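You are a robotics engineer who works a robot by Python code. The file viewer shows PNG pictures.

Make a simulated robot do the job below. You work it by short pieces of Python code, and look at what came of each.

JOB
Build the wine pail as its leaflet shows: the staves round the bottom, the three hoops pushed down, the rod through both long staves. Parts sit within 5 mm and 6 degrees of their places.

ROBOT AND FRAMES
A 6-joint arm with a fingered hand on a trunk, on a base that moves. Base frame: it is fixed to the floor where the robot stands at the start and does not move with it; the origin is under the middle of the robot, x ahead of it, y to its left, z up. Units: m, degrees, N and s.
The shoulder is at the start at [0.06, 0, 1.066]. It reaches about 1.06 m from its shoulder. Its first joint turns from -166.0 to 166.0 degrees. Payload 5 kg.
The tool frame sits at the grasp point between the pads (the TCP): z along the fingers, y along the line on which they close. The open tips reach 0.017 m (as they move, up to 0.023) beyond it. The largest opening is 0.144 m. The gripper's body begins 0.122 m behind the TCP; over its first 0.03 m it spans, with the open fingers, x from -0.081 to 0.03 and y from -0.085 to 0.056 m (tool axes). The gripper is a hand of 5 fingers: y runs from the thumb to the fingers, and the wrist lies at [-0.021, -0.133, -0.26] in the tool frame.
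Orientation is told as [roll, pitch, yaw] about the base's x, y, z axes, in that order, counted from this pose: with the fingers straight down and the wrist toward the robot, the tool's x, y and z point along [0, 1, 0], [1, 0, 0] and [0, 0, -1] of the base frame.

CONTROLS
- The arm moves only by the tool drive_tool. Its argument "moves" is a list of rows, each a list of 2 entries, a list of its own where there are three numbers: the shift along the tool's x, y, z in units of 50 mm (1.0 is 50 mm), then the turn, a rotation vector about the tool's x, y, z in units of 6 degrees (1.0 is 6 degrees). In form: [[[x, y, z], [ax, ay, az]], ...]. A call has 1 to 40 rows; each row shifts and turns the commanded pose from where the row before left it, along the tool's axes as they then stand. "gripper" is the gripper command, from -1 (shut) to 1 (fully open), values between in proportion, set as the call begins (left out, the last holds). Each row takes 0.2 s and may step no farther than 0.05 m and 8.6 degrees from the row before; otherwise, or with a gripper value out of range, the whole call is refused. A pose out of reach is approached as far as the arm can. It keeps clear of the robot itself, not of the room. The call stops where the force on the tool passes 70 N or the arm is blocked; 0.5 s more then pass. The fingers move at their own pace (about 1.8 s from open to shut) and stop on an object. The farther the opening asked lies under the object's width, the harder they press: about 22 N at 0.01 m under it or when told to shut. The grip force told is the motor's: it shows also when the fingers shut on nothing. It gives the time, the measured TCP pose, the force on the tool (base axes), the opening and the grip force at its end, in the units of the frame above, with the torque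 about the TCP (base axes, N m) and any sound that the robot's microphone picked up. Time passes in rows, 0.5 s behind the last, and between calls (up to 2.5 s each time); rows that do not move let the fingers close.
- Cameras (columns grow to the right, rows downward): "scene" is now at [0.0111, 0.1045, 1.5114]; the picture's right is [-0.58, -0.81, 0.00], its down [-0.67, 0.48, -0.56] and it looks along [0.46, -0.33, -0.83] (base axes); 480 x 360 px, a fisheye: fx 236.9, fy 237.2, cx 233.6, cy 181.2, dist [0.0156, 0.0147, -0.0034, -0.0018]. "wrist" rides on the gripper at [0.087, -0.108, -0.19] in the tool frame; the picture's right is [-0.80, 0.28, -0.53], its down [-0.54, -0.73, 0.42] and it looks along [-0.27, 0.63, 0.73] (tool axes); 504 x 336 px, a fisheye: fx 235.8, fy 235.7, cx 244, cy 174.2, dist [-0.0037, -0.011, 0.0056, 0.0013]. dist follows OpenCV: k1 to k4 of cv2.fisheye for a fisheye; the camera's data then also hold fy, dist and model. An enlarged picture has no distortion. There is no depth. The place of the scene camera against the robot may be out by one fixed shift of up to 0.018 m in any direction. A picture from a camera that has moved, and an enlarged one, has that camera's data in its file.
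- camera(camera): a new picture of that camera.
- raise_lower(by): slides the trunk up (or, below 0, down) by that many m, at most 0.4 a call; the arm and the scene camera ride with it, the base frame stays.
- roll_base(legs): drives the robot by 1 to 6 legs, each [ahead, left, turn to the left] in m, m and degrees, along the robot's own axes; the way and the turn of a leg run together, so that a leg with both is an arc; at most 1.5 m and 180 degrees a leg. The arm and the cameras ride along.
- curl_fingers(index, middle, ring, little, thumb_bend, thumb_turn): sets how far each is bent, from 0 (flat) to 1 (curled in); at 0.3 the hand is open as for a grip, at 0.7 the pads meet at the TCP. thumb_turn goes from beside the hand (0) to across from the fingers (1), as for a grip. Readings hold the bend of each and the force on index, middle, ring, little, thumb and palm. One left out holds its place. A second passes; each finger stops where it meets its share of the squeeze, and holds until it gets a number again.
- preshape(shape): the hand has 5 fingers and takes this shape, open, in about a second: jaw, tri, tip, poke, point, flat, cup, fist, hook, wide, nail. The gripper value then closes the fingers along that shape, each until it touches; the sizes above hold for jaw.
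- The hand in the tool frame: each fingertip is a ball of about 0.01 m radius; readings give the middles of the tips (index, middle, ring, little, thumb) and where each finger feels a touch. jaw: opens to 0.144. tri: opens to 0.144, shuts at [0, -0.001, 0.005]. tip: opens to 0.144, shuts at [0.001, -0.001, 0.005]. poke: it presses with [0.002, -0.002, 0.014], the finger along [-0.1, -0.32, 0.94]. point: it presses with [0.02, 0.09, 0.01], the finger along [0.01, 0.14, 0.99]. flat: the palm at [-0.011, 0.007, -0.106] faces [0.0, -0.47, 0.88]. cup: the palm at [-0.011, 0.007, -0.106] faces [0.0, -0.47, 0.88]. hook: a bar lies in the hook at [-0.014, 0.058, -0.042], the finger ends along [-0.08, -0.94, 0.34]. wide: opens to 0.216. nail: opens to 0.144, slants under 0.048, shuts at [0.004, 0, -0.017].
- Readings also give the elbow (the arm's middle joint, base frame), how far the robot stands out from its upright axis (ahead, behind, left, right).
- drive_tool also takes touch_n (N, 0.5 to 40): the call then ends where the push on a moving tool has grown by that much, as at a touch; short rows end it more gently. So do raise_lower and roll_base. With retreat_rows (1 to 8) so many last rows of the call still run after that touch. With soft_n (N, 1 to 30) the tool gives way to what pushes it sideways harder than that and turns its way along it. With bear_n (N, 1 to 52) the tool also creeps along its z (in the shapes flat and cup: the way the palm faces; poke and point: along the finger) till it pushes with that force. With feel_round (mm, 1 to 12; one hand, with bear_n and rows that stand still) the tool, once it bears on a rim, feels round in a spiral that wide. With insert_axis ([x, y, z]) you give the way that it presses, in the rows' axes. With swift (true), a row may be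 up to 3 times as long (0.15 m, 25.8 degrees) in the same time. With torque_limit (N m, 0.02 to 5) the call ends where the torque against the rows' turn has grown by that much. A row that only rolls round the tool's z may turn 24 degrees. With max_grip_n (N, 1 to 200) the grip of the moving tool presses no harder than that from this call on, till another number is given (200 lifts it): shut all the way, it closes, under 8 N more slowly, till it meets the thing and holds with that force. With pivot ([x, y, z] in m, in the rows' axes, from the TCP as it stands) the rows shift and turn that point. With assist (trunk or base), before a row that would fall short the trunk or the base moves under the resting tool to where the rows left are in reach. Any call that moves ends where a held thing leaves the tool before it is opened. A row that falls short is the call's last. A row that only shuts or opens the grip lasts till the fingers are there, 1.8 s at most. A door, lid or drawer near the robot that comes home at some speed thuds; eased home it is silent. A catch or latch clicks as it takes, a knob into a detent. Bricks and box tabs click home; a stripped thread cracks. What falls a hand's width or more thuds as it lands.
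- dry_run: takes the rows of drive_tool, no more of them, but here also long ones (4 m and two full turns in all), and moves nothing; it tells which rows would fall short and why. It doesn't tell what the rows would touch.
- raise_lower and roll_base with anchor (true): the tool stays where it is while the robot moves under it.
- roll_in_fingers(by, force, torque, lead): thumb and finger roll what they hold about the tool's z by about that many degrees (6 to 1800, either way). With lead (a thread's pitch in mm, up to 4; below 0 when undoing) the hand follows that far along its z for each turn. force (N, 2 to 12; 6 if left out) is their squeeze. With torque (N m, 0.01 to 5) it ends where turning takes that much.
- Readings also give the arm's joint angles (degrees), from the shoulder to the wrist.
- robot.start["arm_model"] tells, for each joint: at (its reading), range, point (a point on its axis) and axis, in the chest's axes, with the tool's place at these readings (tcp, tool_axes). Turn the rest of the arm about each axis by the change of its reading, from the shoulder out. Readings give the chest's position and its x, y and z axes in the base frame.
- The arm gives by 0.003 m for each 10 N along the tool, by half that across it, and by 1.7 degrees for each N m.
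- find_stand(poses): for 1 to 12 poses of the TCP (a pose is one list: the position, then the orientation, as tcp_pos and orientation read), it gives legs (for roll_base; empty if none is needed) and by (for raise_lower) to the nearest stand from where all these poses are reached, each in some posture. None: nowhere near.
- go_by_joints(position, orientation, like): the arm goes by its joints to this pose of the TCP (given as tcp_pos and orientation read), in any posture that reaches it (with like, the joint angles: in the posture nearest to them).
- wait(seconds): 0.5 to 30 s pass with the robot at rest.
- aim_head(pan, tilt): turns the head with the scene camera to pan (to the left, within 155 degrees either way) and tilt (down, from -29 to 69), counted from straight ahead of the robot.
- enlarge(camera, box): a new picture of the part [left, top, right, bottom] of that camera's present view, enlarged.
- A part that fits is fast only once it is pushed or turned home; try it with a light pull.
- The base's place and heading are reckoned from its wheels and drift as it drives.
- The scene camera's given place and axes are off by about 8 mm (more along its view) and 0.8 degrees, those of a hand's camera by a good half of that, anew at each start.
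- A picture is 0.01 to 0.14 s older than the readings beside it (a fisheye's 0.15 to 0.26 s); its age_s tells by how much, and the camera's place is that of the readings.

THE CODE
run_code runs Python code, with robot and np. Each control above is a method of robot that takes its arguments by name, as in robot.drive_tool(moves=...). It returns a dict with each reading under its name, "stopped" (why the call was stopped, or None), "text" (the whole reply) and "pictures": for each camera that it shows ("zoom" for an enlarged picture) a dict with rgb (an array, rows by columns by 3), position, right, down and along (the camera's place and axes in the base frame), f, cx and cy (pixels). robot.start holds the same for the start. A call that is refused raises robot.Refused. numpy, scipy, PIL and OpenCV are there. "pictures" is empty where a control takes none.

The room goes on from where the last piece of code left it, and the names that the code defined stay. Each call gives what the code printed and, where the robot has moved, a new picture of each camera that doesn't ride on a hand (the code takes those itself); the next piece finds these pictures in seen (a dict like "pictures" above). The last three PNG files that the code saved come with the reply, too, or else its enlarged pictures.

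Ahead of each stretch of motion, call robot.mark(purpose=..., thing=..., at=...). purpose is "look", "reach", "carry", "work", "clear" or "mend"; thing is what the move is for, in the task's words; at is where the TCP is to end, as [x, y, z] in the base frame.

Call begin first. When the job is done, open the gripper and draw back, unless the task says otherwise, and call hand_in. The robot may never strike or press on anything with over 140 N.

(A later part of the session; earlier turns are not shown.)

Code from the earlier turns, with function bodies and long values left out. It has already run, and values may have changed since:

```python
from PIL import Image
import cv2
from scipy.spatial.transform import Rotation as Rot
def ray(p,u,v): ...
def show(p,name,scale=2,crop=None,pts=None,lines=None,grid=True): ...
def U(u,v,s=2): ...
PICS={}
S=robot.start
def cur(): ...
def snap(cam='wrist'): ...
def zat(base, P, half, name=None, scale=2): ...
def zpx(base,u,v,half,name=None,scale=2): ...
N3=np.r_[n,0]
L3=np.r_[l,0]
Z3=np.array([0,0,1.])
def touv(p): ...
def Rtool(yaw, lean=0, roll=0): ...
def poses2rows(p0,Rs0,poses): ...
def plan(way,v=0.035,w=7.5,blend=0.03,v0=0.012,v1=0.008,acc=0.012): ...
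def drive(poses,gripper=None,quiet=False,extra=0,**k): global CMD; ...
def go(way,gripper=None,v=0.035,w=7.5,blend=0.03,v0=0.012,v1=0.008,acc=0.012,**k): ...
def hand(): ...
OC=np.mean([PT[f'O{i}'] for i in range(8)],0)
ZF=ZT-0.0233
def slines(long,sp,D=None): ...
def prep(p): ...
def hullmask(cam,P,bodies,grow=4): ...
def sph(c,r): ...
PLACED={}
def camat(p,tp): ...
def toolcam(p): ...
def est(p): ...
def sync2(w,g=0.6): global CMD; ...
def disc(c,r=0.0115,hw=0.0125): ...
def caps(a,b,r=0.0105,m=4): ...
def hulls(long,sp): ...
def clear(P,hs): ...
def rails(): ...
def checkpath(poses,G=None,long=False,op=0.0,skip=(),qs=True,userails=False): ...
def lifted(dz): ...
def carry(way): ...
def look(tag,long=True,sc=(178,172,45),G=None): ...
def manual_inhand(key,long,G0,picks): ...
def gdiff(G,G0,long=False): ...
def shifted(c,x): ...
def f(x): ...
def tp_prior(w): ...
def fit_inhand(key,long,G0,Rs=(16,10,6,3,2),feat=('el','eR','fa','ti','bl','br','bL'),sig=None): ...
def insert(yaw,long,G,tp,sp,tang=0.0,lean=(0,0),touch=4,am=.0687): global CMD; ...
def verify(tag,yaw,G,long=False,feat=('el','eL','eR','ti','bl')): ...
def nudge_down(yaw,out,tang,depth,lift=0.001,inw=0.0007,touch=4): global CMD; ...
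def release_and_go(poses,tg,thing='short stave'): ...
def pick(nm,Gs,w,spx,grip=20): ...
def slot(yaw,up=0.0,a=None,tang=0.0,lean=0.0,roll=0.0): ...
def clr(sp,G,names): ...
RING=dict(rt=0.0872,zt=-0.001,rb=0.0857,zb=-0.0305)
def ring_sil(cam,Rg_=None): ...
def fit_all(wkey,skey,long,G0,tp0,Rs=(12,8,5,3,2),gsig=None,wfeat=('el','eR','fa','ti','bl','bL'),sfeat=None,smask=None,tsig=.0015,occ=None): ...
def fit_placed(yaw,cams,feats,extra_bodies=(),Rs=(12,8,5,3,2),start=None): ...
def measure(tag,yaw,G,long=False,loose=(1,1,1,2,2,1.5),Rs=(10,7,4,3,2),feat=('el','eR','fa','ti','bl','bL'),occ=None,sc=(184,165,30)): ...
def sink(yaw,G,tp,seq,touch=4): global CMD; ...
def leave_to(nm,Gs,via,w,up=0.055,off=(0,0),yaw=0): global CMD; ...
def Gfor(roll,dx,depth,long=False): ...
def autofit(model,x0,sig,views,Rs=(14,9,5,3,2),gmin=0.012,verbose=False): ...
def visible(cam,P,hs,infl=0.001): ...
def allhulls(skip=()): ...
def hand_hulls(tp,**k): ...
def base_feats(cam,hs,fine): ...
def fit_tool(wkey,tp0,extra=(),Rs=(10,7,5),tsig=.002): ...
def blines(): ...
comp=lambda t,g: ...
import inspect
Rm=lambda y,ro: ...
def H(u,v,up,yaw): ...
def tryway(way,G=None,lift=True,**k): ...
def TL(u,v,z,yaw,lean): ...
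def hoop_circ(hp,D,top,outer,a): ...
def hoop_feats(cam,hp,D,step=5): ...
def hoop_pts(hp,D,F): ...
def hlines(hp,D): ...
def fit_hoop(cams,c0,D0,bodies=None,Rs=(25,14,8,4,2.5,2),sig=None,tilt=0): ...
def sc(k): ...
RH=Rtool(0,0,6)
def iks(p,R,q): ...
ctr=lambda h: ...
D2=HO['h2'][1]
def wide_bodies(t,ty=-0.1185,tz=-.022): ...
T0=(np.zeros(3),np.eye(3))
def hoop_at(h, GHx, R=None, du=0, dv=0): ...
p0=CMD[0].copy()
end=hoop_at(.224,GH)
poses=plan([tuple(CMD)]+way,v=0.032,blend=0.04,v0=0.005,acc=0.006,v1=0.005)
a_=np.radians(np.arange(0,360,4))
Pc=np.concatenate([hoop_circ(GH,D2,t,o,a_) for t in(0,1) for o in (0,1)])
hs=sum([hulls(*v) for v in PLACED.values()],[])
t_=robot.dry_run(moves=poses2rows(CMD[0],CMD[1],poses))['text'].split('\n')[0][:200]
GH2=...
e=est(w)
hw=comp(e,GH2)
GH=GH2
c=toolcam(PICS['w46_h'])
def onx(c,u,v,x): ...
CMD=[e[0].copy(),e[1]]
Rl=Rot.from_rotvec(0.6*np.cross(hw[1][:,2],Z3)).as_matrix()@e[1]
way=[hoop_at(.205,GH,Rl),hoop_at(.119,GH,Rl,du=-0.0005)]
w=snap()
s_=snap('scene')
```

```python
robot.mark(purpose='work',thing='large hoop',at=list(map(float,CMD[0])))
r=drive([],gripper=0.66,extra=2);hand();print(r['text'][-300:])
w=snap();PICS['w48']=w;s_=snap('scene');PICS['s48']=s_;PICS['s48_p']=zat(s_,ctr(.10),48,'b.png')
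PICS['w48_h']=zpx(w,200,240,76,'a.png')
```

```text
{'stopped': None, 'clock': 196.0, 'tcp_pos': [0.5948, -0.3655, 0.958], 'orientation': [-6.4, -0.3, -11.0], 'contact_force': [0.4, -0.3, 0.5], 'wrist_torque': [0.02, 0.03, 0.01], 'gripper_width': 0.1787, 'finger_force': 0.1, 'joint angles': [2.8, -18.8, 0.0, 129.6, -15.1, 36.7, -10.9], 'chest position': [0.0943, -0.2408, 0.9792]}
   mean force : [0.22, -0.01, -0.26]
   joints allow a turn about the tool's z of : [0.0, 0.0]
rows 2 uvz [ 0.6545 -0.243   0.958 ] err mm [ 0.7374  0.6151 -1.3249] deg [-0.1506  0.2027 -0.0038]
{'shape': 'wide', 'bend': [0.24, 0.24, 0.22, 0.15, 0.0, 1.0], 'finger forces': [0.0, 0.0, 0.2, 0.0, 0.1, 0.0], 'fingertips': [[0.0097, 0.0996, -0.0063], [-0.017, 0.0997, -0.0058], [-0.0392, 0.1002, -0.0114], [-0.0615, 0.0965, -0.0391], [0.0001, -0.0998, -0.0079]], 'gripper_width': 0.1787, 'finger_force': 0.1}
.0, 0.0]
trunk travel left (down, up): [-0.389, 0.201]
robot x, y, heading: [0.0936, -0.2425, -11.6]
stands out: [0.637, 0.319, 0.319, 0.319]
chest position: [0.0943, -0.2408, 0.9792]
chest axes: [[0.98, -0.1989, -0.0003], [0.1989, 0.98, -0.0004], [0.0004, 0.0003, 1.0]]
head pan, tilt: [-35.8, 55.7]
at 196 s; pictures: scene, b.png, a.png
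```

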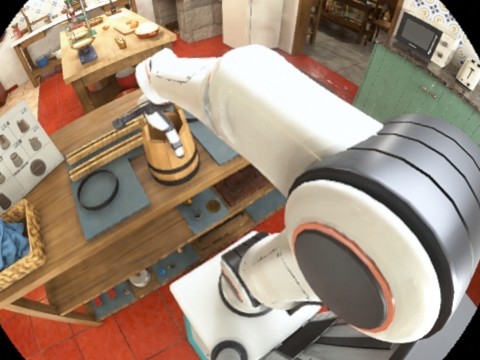

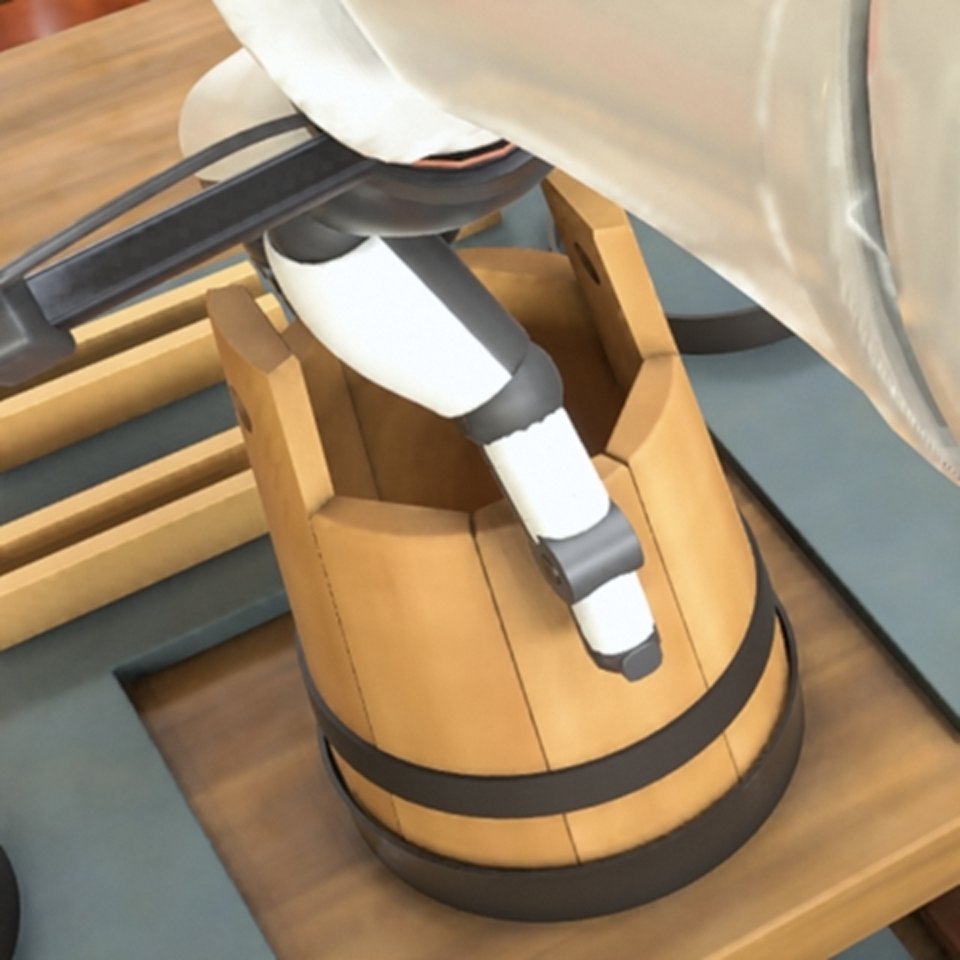

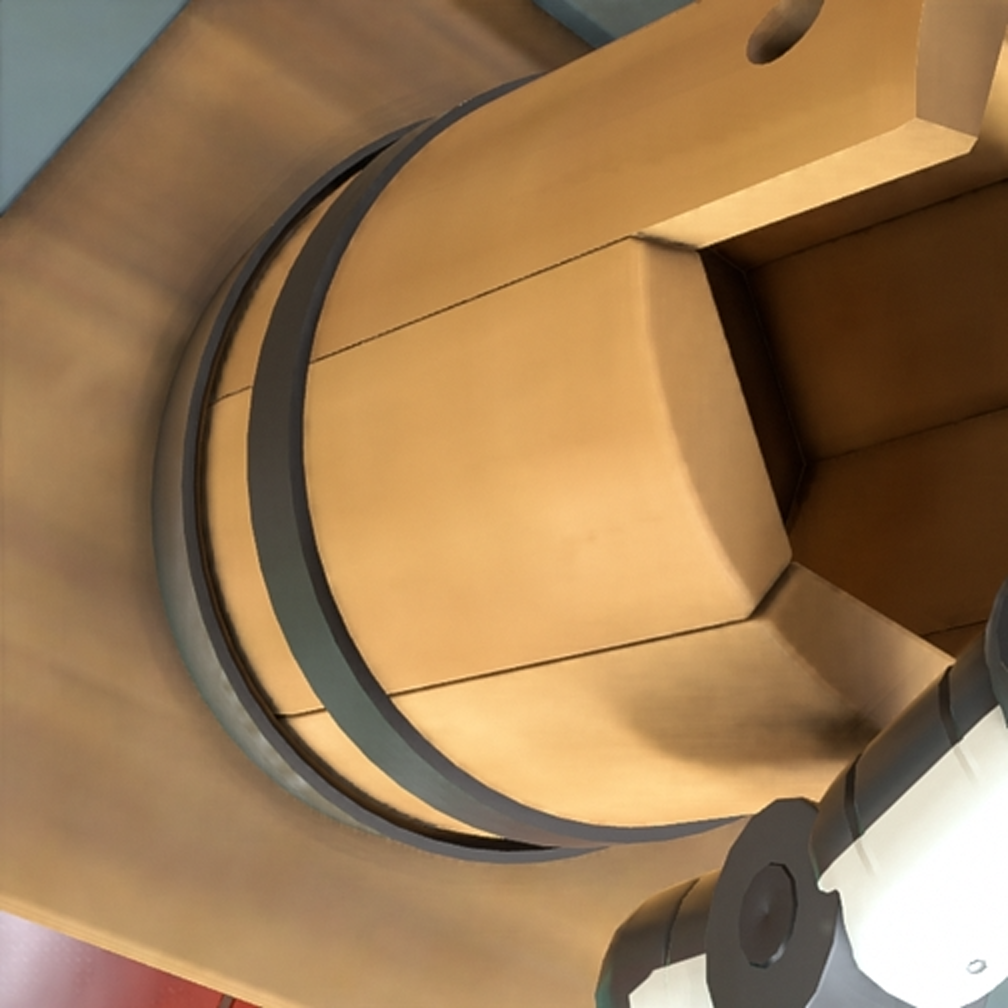

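```python
def near_feats(cam,hp,D,lim=0.10):
    a=np.radians(np.arange(0,360,3));c=hp[1].T@(cam['position']-hp[0]);r=D['ri']+D['t']
    s=(c[0]*np.cos(a)+c[1]*np.sin(a)-r+(c[2]-D['H'])*D['ta'])/np.linalg.norm(c);n=a[s>lim]
    return [(False,True,n),(True,False,n)]
def ring_near(cam):
    Pr,Tr,near,mr=ring_sil(cam);a=np.radians(np.arange(0,360,5.));d=np.c_[np.cos(a),np.sin(a),0*a];t=np.c_[-d[:,1],d[:,0],0*a]*.001
    v=cam['position']-(OC+d*.087);f=(v*d).sum(1)/np.linalg.norm(v,axis=1)>0.12
    Pi=OC+d*0.0849+Z3*RING['zt']
    return np.r_[Pr[f],Pi[f]],np.r_[Tr[f],(Pi+t)[f]]
def fit_on_pail(cams,bodies,hoops,Rs=(8,5,3,2,2),outs=('a.png','b.png'),csig=(.0015,.001),usering=(1,1)):
    # hoops: list of (h of the bottom plane, D[, tilt]); cameras may shift a little
    n=len(cams);m=len(hoops)
    def mk(x):
        cs=[]
        for i,c in enumerate(cams):
            q=dict(c);q['position']=c['position']+x[3*i:3*i+3];cs.append(q)
        hs=[]
        for j,hd in enumerate(hoops):
            y=x[3*n+5*j:3*n+5*j+5];R=Rot.from_rotvec(y[3]*N3+y[4]*L3).as_matrix()
            hs.append((ctr(hd[0])+y[0]*N3+y[1]*L3+y[2]*Z3,R))
        return cs,hs
    x0=np.zeros(3*n+5*m);cs,hs=mk(x0);Fs=[[near_feats(c,h,hd[1]) for h,hd in zip(hs,hoops)] for c in cs];Rn=[ring_near(c) for c in cs]
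    def pts(i,hs):
        L=[hoop_pts(h,hd[1],F) for h,hd,F in zip(hs,hoops,Fs[i])]+([Rn[i]] if usering[i] else [])
        return np.concatenate([l[0] for l in L]),np.concatenate([l[1] for l in L])
    ms=[hullmask(c,pts(i,hs)[0],bodies[i],6) for i,c in enumerate(cs)]
    def model(x):
        cs,hs=mk(x);return [(c,*pts(i,hs),ms[i]) for i,c in enumerate(cs)]
    sg=np.r_[np.concatenate([[s_]*3 for s_ in csig[:n]]),np.tile([.0005,.0005,.006,.03,.03],m)]
    x,_=autofit(model,x0,sg,[prep(c) for c in cams],Rs,gmin=.03,verbose=True)
    cs,hs=mk(x);print('cam shifts',[(touv(x[3*i:3*i+3])*1000).round(1) for i in range(n)])
    for j,h in enumerate(hs):
        y=x[3*n+5*j:3*n+5*j+5];print('hoop: off',(y[:2]*1000).round(1),'top at h %.1f'%((h[0][2]-ZF+hoops[j][1]['H'])*1000),'far side up %.1f deg, left side up %.1f deg'%(-np.degrees(y[4]),np.degrees(y[3])))
    for c,o in zip(cs,outs):show(c,o,lines=sum([hlines(h,hd[1]) for h,hd in zip(hs,hoops)],[])+blines()[:2])
    return cs,hs,x
e=est(w)
def thumb_body(t,tip=None):
    tip=np.array(S['fingertips'][4]) if tip is None else tip
    return [t[0]+np.concatenate([sph(tip,.014),sph(tip+[0,0,-.03],.017)])@t[1].T,t[0]+np.concatenate([sph(tip+[0,0,-.03],.017),sph((0,-.065,-.065),.02),sph((0,-.035,-.11),.028)])@t[1].T]
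cs,hs,x=fit_on_pail([camat(PICS['w48_h'],e),sc('s48_p')],[thumb_body(e)]*2,[(.048,D2)],Rs=(12,8,5,3,2,2))
```

```text
edge pts 262 median |r| px 0.24 inliers 0.97
cam shifts [array([ 0.3, -0.2, -0.4]), array([ 0.3, -0.2,  0.2])]
hoop: off [-0.2  0.1] top at h 68.3 far side up 0.4 deg, left side up -0.2 deg
at 196 s; pictures: a.png, b.png
```

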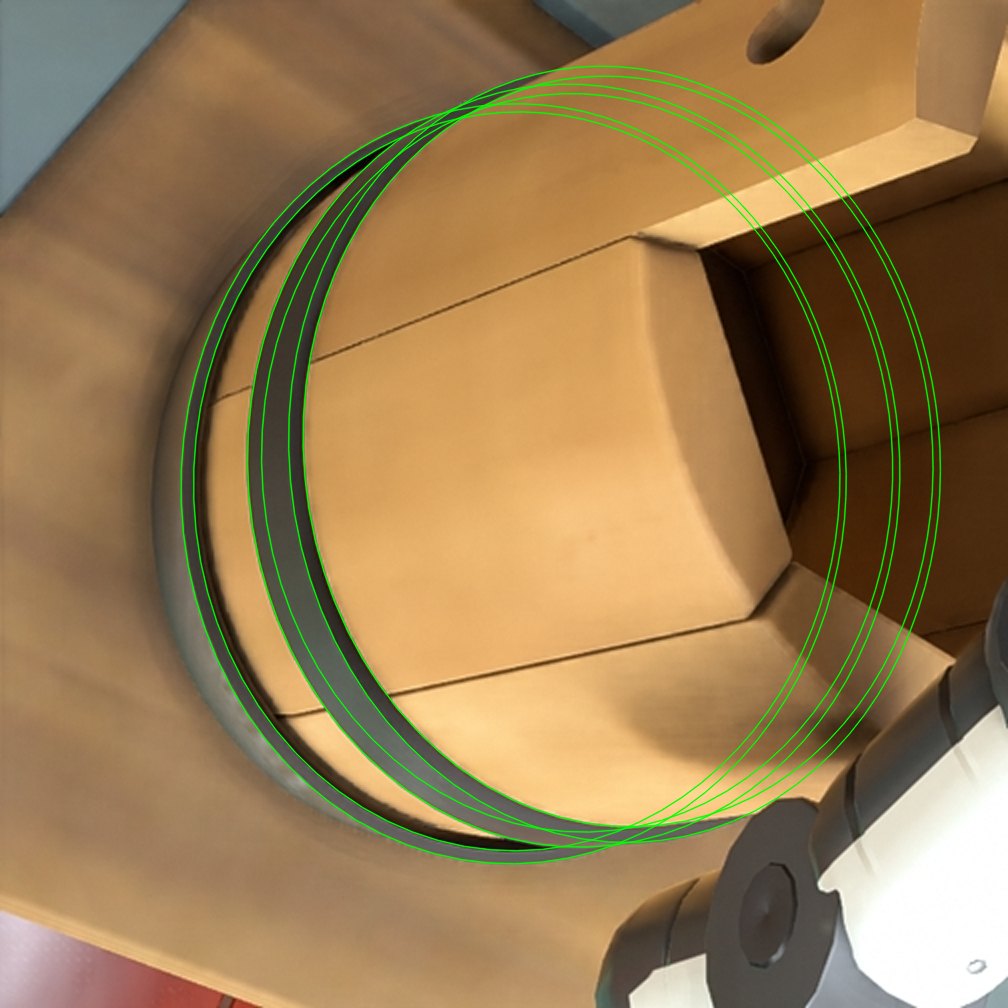

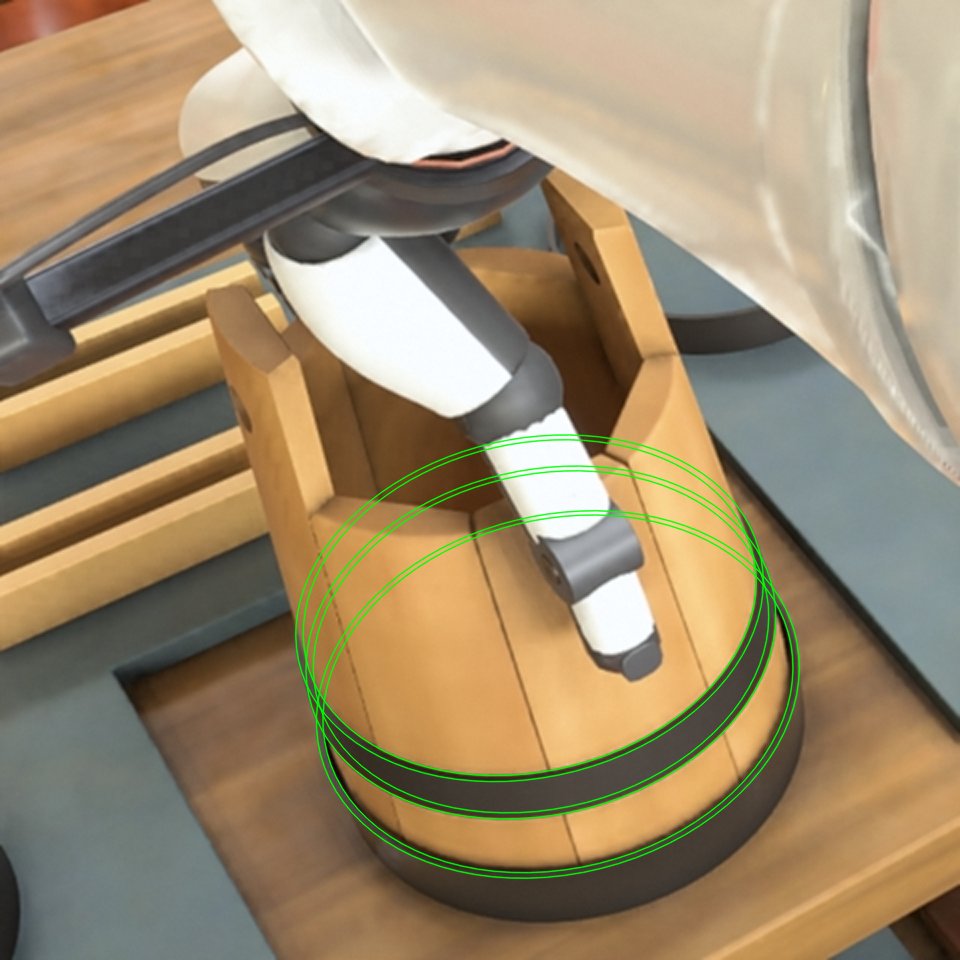

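```python
print([k for k in PICS if k.startswith('s') and len(k)<12][:30])
show(PICS['w3_leaf1'],'a.png');show(PICS['w3_leaf2'],'b.png')
PICS['s48_leaf']=zpx(s_,40,160,40,'c.png')
```

```text
['s1', 's1_rack', 's1_rod', 's2', 's2_bot', 's2_rack', 's2_hand', 's2_right', 's2_h1', 's0_rack', 's2_tips', 's3', 's3_right', 's6', 's6_st', 's6_foot', 's6_top', 's7', 's7_st', 's8', 's8_st', 's9', 's9_st', 's10', 's10_st', 's10_hand', 's11', 's11_st', 's12', 's12_st']
at 196 s; pictures: a.png, b.png, c.png
```

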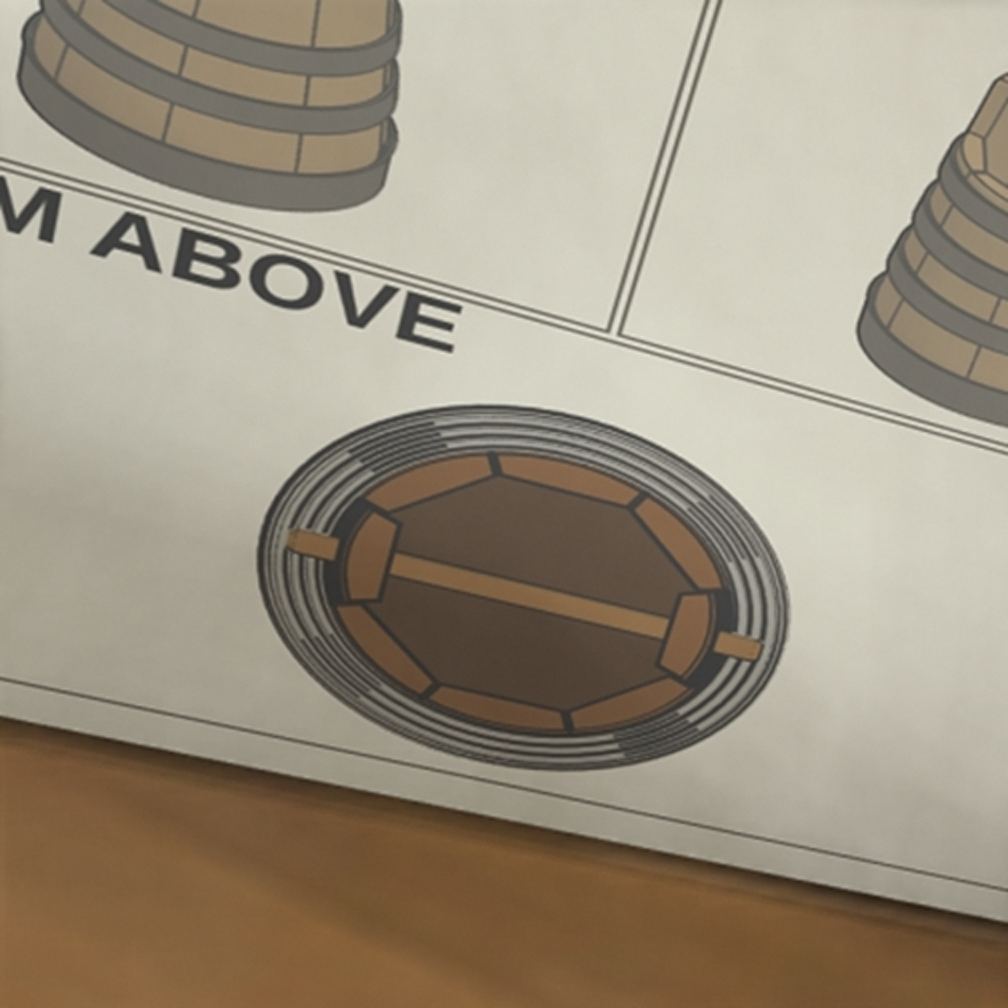

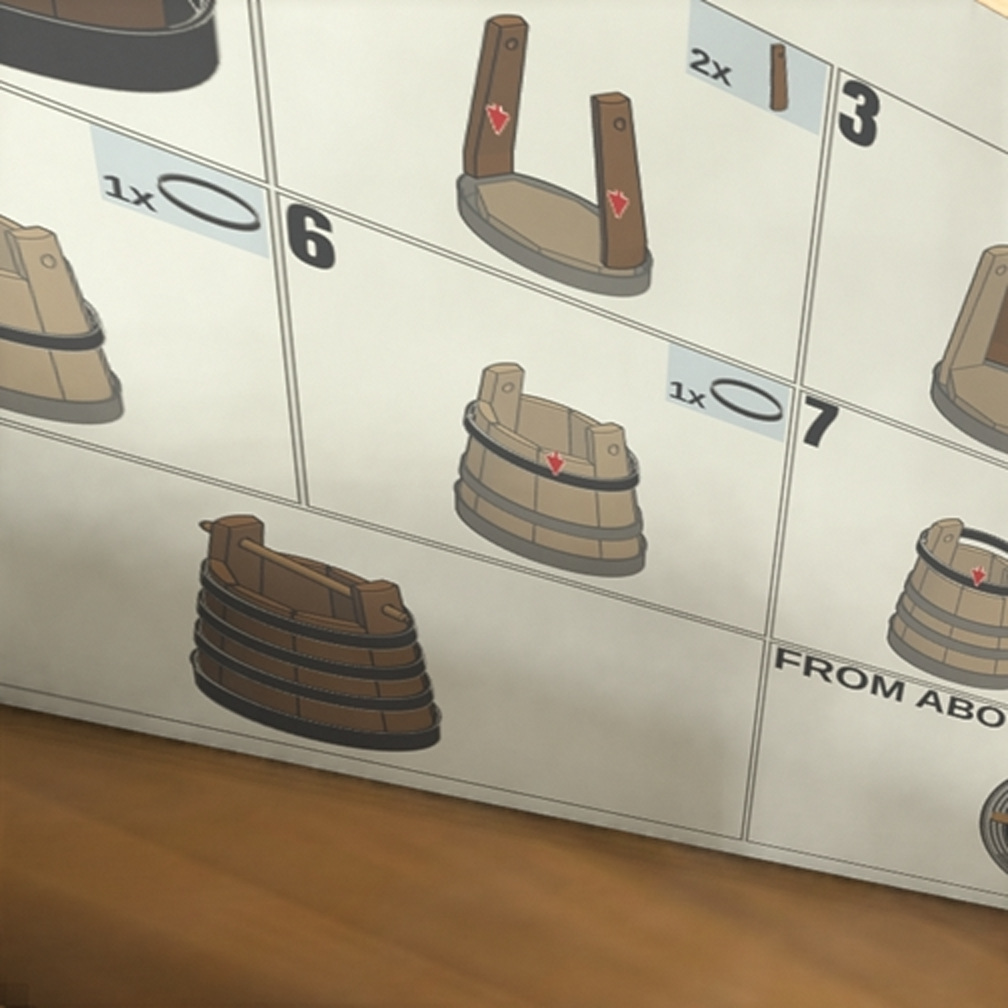

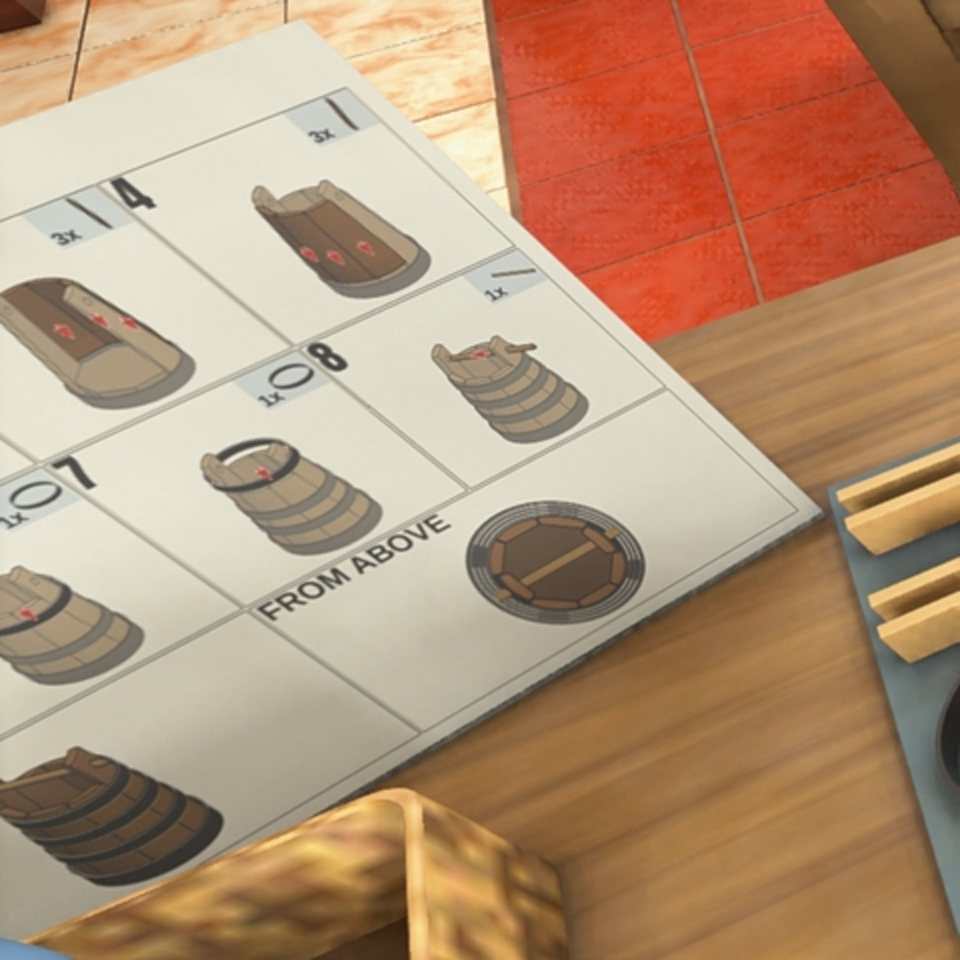

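```python
im=PICS['w3_leaf3']['rgb']
src=np.array([U(308,395),U(917,626),U(748,995),U(177,832)],np.float32)
W_,H_=1500,1300
Mh=cv2.getPerspectiveTransform(src,np.array([[0,0],[W_,0],[W_,H_],[0,H_]],np.float32))
rect=cv2.warpPerspective(im,Mh,(W_,H_),flags=cv2.INTER_CUBIC)
crop=rect[250:1280,300:1250].copy();Image.fromarray(crop).save('a.png')
for x in (400,440,480):
    pr=crop[:,x-4:x+5].astype(float).mean(1);g=(pr[:,0]-pr[:,2])
    from scipy.ndimage import gaussian_filter1d
    L_=gaussian_filter1d(pr.mean(1),1.5)
    mins=[i for i in range(300,1025) if L_[i]<L_[i-1] and L_[i]<=L_[i+1] and L_[i]<min(L_[max(i-9,0)],L_[min(i+9,1029)])-3]
    print(x,mins)
```

```text
400 [428, 448, 478, 535, 616, 673, 754, 810, 914, 997]
440 [425, 449, 480, 536, 618, 673, 755, 811, 915, 997]
480 [302, 418, 446, 477, 533, 616, 670, 753, 809, 913, 995]
at 196 s; pictures: a.png
```

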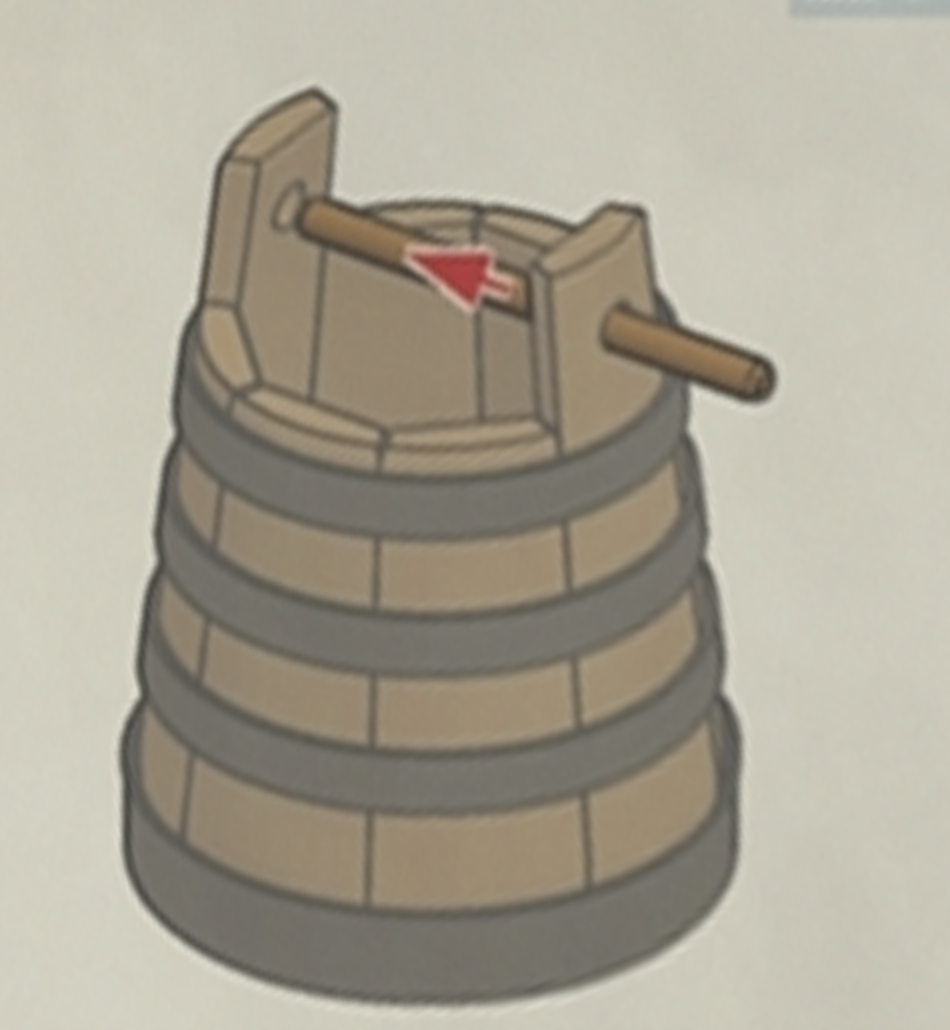

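```python
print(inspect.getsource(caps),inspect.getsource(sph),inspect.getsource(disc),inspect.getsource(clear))
def capr(a,b,r0,r1,n=5):
    return np.concatenate([sph(np.array(a)*(1-t)+np.array(b)*t,r0*(1-t)+r1*t) for t in np.linspace(0,1,n)])
def wide_cloud(op):
    # op: opening (m), about 0.14..0.2
    yt=op/2+0.0100;k=(yt-0.09)
    zt=np.interp(yt,[.082,.1,.114],[.005,-.007,-.0215]);out={}
    for nm,x,dz,dy,m in [('idx',.009,0,0,(.014,.04,-.10)),('mid',-.016,0,0,(-.011,.048,-.105)),('ring',-.039,-.005,-.002,(-.035,.045,-.10)),('lit',-.061,-.032,-.004,(-.06,.035,-.11))]:
        tip=np.array([x,yt+dy,zt+dz]);dip=tip+[0,-.003-.15*k,-.025];pip=(np.array([x,.072+.6*k,-.056-.3*k]) if nm!='lit' else np.array([x,.066+.6*k,-.083]))
        out[nm]=np.r_[capr(tip,dip,.010,.012),capr(dip,pip,.012,.013),capr(pip,m,.013,.015)]
    tip=np.array([0,-yt,zt-.002]);ip=tip+[0,.001+.2*k,-.028];mcp=np.array([0,-.063-.45*k,-.064-.35*k])
    out['th']=np.r_[capr(tip,ip,.011,.014),capr(ip,mcp,.013,.015),capr(mcp,(0,-.047-.2*k,-.09),.015,.022),capr((0,-.047-.2*k,-.09),(0,-.032,-.115),.022,.022)]
    X,Y=np.meshgrid(np.linspace(-.081,.03,15),np.linspace(-.07,.045,15));Z=-.106+.534*(Y-.007)
    P=np.c_[X.ravel(),Y.ravel(),Z.ravel()]
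    out['palm']=np.r_[P,P+np.array([0,.47,-.88])*.02,P+np.array([0,.47,-.88])*.04]
    out['wrist']=capr((-.021,-.06,-.163),(-.021,-.133,-.26),.045,.05)
    out['cam']=np.r_[sph((.093,-.113,-.191),.024),capr((.09,-.11,-.19),(0,-.08,-.19),.012,.012)]
    return out
HS=sum([hulls(*v) for v in PLACED.values()],[])
def wclr(t,op):
    C=wide_cloud(op);o={k:round(float(clear(t[0]+P@t[1].T,HS))*1000) for k,P in C.items()}
    o['zmin']=round(float(min((t[0]+P@t[1].T)[:,2].min() for P in C.values())),3);return o
print('now',wclr(e,.179));print('held',wclr(e,.158))
def side(h,ro,dv,du=0,lean=0,yaw=0): return ctr(h)+Rtool(yaw)[:,0]*dv+Rtool(yaw)[:,1]*du,Rtool(yaw,lean,ro)
for h,ro,dv in [(.15,15,.004),(.16,30,.01),(.158,45,.018),(.145,57,.024),(.12,64,.026),(.09,66,.022),(.06,66,.016),(.06,66,.02),(.06,69,.014),(.103,66,.016),(.103,58,.02)]:
    print(h,ro,dv,wclr(side(h,ro,dv,-.002,-2.5*ro/66),.185),wclr(side(h,ro,dv,0,-2.5*ro/66),.157) if h<.11 else '')
```

```text
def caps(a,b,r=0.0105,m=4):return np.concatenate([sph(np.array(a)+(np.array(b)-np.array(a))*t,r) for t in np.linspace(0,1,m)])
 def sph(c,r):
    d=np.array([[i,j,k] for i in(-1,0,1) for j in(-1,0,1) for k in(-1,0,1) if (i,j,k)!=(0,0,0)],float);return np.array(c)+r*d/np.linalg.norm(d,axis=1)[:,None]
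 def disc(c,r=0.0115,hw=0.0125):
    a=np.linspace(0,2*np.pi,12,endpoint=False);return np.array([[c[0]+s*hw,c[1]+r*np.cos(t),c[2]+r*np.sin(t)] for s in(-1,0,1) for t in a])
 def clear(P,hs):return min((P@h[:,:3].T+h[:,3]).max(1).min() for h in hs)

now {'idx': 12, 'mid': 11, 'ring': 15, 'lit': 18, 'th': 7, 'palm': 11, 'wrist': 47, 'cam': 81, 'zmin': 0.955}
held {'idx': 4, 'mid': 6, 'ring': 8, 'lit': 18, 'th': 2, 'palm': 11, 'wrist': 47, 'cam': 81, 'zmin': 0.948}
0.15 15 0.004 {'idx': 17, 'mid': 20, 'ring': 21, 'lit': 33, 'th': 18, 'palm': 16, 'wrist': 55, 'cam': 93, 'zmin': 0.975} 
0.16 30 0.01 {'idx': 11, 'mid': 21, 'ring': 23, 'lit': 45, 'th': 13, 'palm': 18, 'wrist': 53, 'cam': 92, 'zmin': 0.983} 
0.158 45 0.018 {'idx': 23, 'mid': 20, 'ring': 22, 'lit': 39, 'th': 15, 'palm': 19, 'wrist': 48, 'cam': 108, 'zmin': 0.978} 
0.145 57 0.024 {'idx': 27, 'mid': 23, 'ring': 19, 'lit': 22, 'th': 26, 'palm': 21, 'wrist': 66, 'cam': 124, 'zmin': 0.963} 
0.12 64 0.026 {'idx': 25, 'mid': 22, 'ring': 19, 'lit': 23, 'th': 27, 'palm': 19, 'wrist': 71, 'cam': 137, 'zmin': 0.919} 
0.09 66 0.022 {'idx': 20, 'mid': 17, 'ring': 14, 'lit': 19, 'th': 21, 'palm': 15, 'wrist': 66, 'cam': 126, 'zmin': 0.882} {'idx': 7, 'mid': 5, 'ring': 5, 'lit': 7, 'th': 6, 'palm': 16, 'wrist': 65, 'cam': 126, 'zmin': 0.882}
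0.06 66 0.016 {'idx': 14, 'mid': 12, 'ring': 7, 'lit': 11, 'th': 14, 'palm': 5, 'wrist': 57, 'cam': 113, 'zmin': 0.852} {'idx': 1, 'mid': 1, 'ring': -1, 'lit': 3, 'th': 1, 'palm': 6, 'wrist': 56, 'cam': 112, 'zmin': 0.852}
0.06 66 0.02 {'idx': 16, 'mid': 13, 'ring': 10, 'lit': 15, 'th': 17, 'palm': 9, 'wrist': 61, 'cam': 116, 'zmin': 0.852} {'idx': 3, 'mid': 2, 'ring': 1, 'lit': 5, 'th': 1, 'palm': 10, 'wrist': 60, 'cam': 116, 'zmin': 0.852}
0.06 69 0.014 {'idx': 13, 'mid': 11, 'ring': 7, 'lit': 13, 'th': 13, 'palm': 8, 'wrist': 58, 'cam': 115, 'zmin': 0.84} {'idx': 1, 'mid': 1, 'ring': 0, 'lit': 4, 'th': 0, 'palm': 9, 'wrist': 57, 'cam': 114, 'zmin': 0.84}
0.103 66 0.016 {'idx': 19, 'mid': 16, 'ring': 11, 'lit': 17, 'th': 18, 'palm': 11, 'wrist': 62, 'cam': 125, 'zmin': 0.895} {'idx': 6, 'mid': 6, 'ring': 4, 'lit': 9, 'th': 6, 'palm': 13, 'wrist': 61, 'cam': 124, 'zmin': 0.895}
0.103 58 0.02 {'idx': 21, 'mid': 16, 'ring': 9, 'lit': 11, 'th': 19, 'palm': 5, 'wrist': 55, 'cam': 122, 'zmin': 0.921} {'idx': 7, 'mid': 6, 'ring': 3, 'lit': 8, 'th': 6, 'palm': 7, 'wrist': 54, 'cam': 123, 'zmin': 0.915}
at 196 s; pictures: none, as the robot has not moved
```

```python
CMD=[e[0]+x[:3],e[1]]
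WP=[(.153,14,.004),(.164,30,.011),(.160,45,.019),(.146,57,.025),(.12,64,.027),(.092,67,.024),(.080,67,.022)]
way=[side(h,ro,dv,-.002,-2.5*ro/66) for h,ro,dv in WP]
poses=plan([tuple(CMD)]+way,v=0.02,w=5,blend=0.01,v0=0.008,acc=0.006,v1=0.005)
for t in poses:
    o=wclr(t,.19);print(touv(t[0]),min((v,k) for k,v in o.items() if k!='zmin'),o['zmin'],end=' | ')
checkpath(poses)
t_=robot.dry_run(moves=poses2rows(CMD[0],CMD[1],poses+[side(.055,67,.019,0,-2.5)] if False else poses))['text'].split('\n')[0][:200];print(t_)
print(robot.dry_run(moves=poses2rows(CMD[0],CMD[1],poses+[side(.052,67,.019,0,-2.5)]))['text'][:500])
```

```text
Traceback (most recent call last):
  File "code138", line 2, in <module>
    CMD=[e[0]+x[:3],e[1]]
              ~^^^^
TypeError: 'int' object is not subscriptable
at 196 s; pictures: none, as the robot has not moved
```

```python
CMD=[e[0]+N3*.0003-L3*.0002-Z3*.0004,e[1]]
WP=[(.153,14,.004),(.164,30,.011),(.160,45,.019),(.146,57,.025),(.12,64,.027),(.092,67,.024),(.080,67,.022)]
way=[side(h,ro,dv,-.002,-2.5*ro/66) for h,ro,dv in WP]
poses=plan([tuple(CMD)]+way,v=0.02,w=5,blend=0.01,v0=0.008,acc=0.006,v1=0.005)
for t in poses:
    o=wclr(t,.19);print(touv(t[0]),min((v,k) for k,v in o.items() if k!='zmin'),o['zmin'])
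checkpath(poses)
print(robot.dry_run(moves=poses2rows(CMD[0],CMD[1],poses+[side(.052,67,.019,0,-2.5)]))['text'][:500])
```

```text
[ 0.6539 -0.243   0.9634] (13, 'palm') 0.965
[ 0.6516 -0.2427  0.973 ] (15, 'palm') 0.974
[ 0.6501 -0.2412  0.9812] (16, 'idx') 0.982
[ 0.6501 -0.2391  0.9846] (13, 'idx') 0.985
[ 0.6501 -0.2369  0.9879] (14, 'idx') 0.987
[ 0.6501 -0.2347  0.9899] (14, 'th') 0.988
[ 0.6501 -0.232   0.9887] (13, 'th') 0.986
[ 0.6501 -0.2294  0.9873] (16, 'th') 0.983
[ 0.6501 -0.2268  0.9849] (18, 'th') 0.98
[ 0.6501 -0.2244  0.9792] (19, 'ring') 0.974
[ 0.6501 -0.2219  0.9733] (20, 'ring') 0.967
[ 0.6501 -0.2203  0.9578] (20, 'ring') 0.942
[ 0.6501 -0.2203  0.9385] (20, 'palm') 0.908
[ 0.6501 -0.2221  0.9219] (18, 'ring') 0.885
[ 0.6501 -0.2236  0.9112] (16, 'ring') 0.873
[ 0.6501 -0.2244  0.9063] (15, 'ring') 0.868
16 rows; clear mm {('hand', -90): (-7.3, 15), ('hand', 90): (-5.7, 0), ('hand', -135): (-7.3, 15), ('hand', -225): (5.7, 0), ('hand', -180): (-2.1, 0), ('hand', 45): (17.9, 1), ('hand', -45): (-7.3, 9), ('hand', 0): (6.0, 2)}
q min [ -36.  -20.  128. -109.   38.   -7.    0.] max [  1.  10. 132. -20.  89.  41.   0.] step [ 4.  5.  1. 11.  5.  7.  0.] min|j6| 38.0
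every row is in reach
fingertips at the last pose, as now bent (base frame): [[0.693, -0.359, 0.878], [0.691, -0.37, 0.901], [0.689, -0.374, 0.924], [0.687, -0.356, 0.955], [0.497, -0.323, 0.878]]
at 196 s; pictures: scene
```

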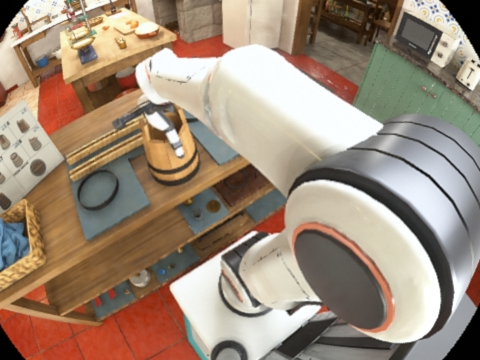

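```python
robot.mark(purpose='reach',thing='large hoop',at=list(map(float,side(.06,67,.019)[0])))
r=drive(poses,gripper=0.76);hand()
w=snap();PICS['w49']=w;show(w,'a.png');s_=snap('scene');PICS['s49']=s_;PICS['s49_p']=zat(s_,ctr(.09)+L3*.06,66,'b.png')
```

```text
{'stopped': None, 'clock': 199.6, 'tcp_pos': [0.5932, -0.3467, 0.9071], 'orientation': [-66.9, -2.4, -11.1], 'contact_force': [0.7, 0.6, 0.0], 'wrist_torque': [0.0, 0.02, -0.02], 'gripper_width': 0.1899, 'finger_force': 0.1, 'joint angles': [-36.0, 9.9, 0.0, 131.9, -108.6, 88.5, 40.5], 'chest position': [0.0947, -0.2404, 0.9792]}
   joints allow a turn about the tool's z of : [80.0, -160.0]
rows 16 uvz [ 0.6492 -0.2249  0.9071] err mm [-0.9737 -0.2822  0.7569] deg [0.1247 0.116  0.1043]
{'shape': 'wide', 'bend': [0.21, 0.21, 0.19, 0.11, 0.0, 1.0], 'finger forces': [0.0, 0.1, 0.0, 0.0, 0.0, 0.0], 'fingertips': [[0.0087, 0.1037, -0.0115], [-0.0162, 0.1046, -0.0114], [-0.0394, 0.1064, -0.0162], [-0.0622, 0.0984, -0.0413], [-0.0004, -0.1071, -0.0112]], 'gripper_width': 0.1899, 'finger_force': 0.1}
at 200 s; pictures: scene, a.png, b.png
```

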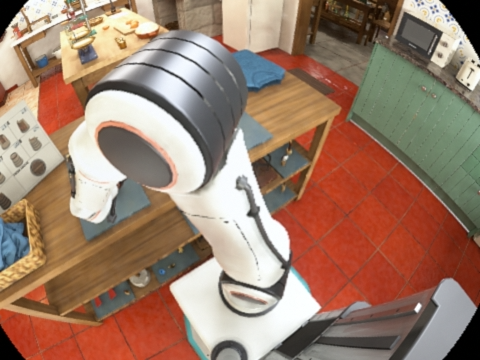

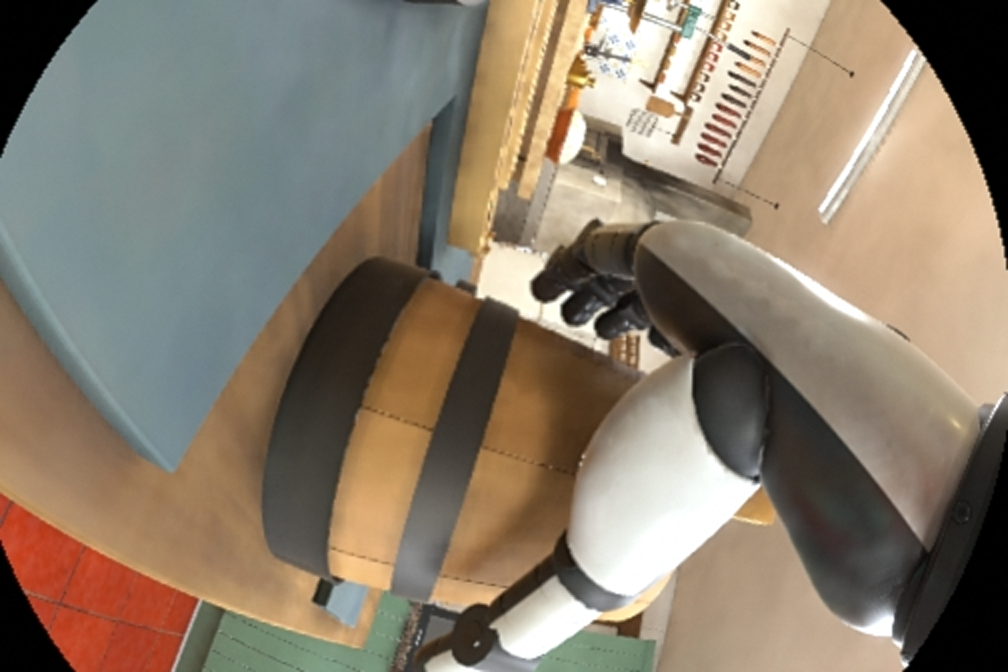

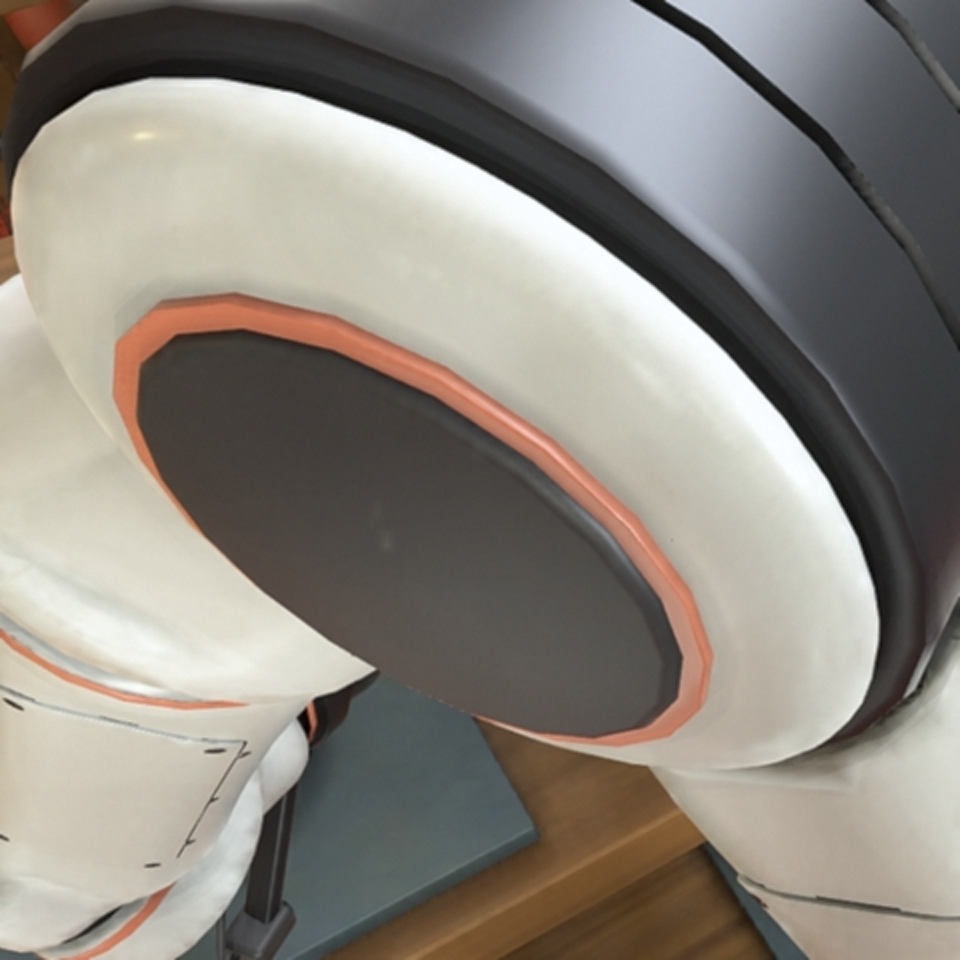

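```python
def side_fit(tag,hoops,Rs=(8,5,3,2,2),box=(222,220,96),out='a.png'):
    w=snap();PICS['w'+tag]=w;PICS['w'+tag+'_h']=zpx(w,*box);e=est(w)
    cs,hs,xx=fit_on_pail([camat(PICS['w'+tag+'_h'],e)],[thumb_body(e)],hoops,Rs=Rs,outs=(out,))
    return w,(e[0]+xx[:3],e[1]),hs
w,tp,hs=side_fit('49b',[(.0505,D2)])
CMD=[tp[0].copy(),tp[1]]
tg=side(.064,67,.019,0,-2.5)
r=go([tg],gripper=0.58,v=0.007,v0=0.005,v1=0.003,acc=0.003,touch_n=5)
if r['stopped'] is None:
    robot.mark(purpose='work',thing='large hoop',at=list(map(float,tg[0]-[0,0,.003])))
    r=drive([],gripper=0.34,extra=2,max_grip_n=20);hand();print(S.get('touch'))
    w,tp,hs=side_fit('50',[(.0505,D2)],out='b.png')
    print([(touv(tp[0]+tp[1]@np.array(x_)-ctr(0))*1000).round(1) for x_ in S['fingertips']])
```

```text
edge pts 133 median |r| px 0.22 inliers 0.99
cam shifts [array([ 0.9, -0.6, -1.2])]
hoop: off [-0.  -0.1] top at h 67.2 far side up 0.2 deg, left side up -0.2 deg
{'stopped': None, 'clock': 200.9, 'tcp_pos': [0.5935, -0.3486, 0.892], 'orientation': [-67.2, -2.9, -11.2], 'contact_force': [-0.2, -0.3, -0.9], 'wrist_torque': [0.01, 0.02, 0.02], 'gripper_width': 0.1708, 'finger_force': 0.0, 'joint angles': [-35.9, 12.2, 0.0, 132.1, -109.7, 88.5, 43.4], 'chest position': [0.0947, -0.2404, 0.9792]}
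   joints allow a turn about the tool's z of : [80.0, -160.0]
rows 4 uvz [ 0.6499 -0.2267  0.892 ] err mm [-2.0529  1.1491  1.6569] deg [-0.2737 -0.3536 -0.0094]
{'stopped': None, 'clock': 202.2, 'tcp_pos': [0.5938, -0.3469, 0.892], 'orientation': [-67.3, -2.5, -11.3], 'contact_force': [1.0, 3.0, 1.2], 'wrist_torque': [0.01, 0.23, -0.13], 'gripper_width': 0.1525, 'finger_force': 11.4, 'joint angles': [-36.0, 12.1, 0.0, 131.9, -109.3, 88.5, 42.7], 'chest position': [0.0939, -0.2408, 0.979]}
   mean force : [1.67, 0.93, 1.28]
   touch : [[0.0091, 0.0791, 0.0017], [-0.0153, 0.0772, 0.004], [-0.0382, 0.0751, 0.0005], [-0.0649, 0.0609, -0.0436], [0.0001, -0.0797, 0.002]]
   joints allow a turn about the tool's z of : [80.0, -160.0]
rows 2 uvz [ 0.6499 -0.225   0.892 ] err mm [-1.7529  2.8491  1.6569] deg [-0.294   0.0585 -0.1131]
{'shape': 'wide', 'bend': [0.29, 0.29, 0.3, 0.3, 0.36, 0.97], 'finger forces': [4.9, 0.8, 1.4, 1.6, 7.7, 0.0], 'fingertips': [[0.0091, 0.085, 0.0016], [-0.0148, 0.0864, 0.0034], [-0.0385, 0.0833, -0.0002], [-0.0611, 0.081, -0.0275], [0.0004, -0.0869, 0.001]], 'gripper_width': 0.1525, 'finger_force': 11.4}
[[0.0091, 0.0791, 0.0017], [-0.0153, 0.0772, 0.004], [-0.0382, 0.0751, 0.0005], [-0.0649, 0.0609, -0.0436], [0.0001, -0.0797, 0.002]]
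edge pts 105 median |r| px 0.27 inliers 0.93
cam shifts [array([ 0.8, -0.7, -0.6])]
hoop: off [0.  0.3] top at h 67.5 far side up 0.2 deg, left side up -0.0 deg
[array([84.5, 21.6, 59.8]), array([85. , 10.7, 81.1]), array([ 80.9,   4.9, 104.2]), array([ 77.3,  21.3, 135.5]), array([-87.6,  19.1,  60.7])]
at 202 s; pictures: scene, a.png, b.png
```

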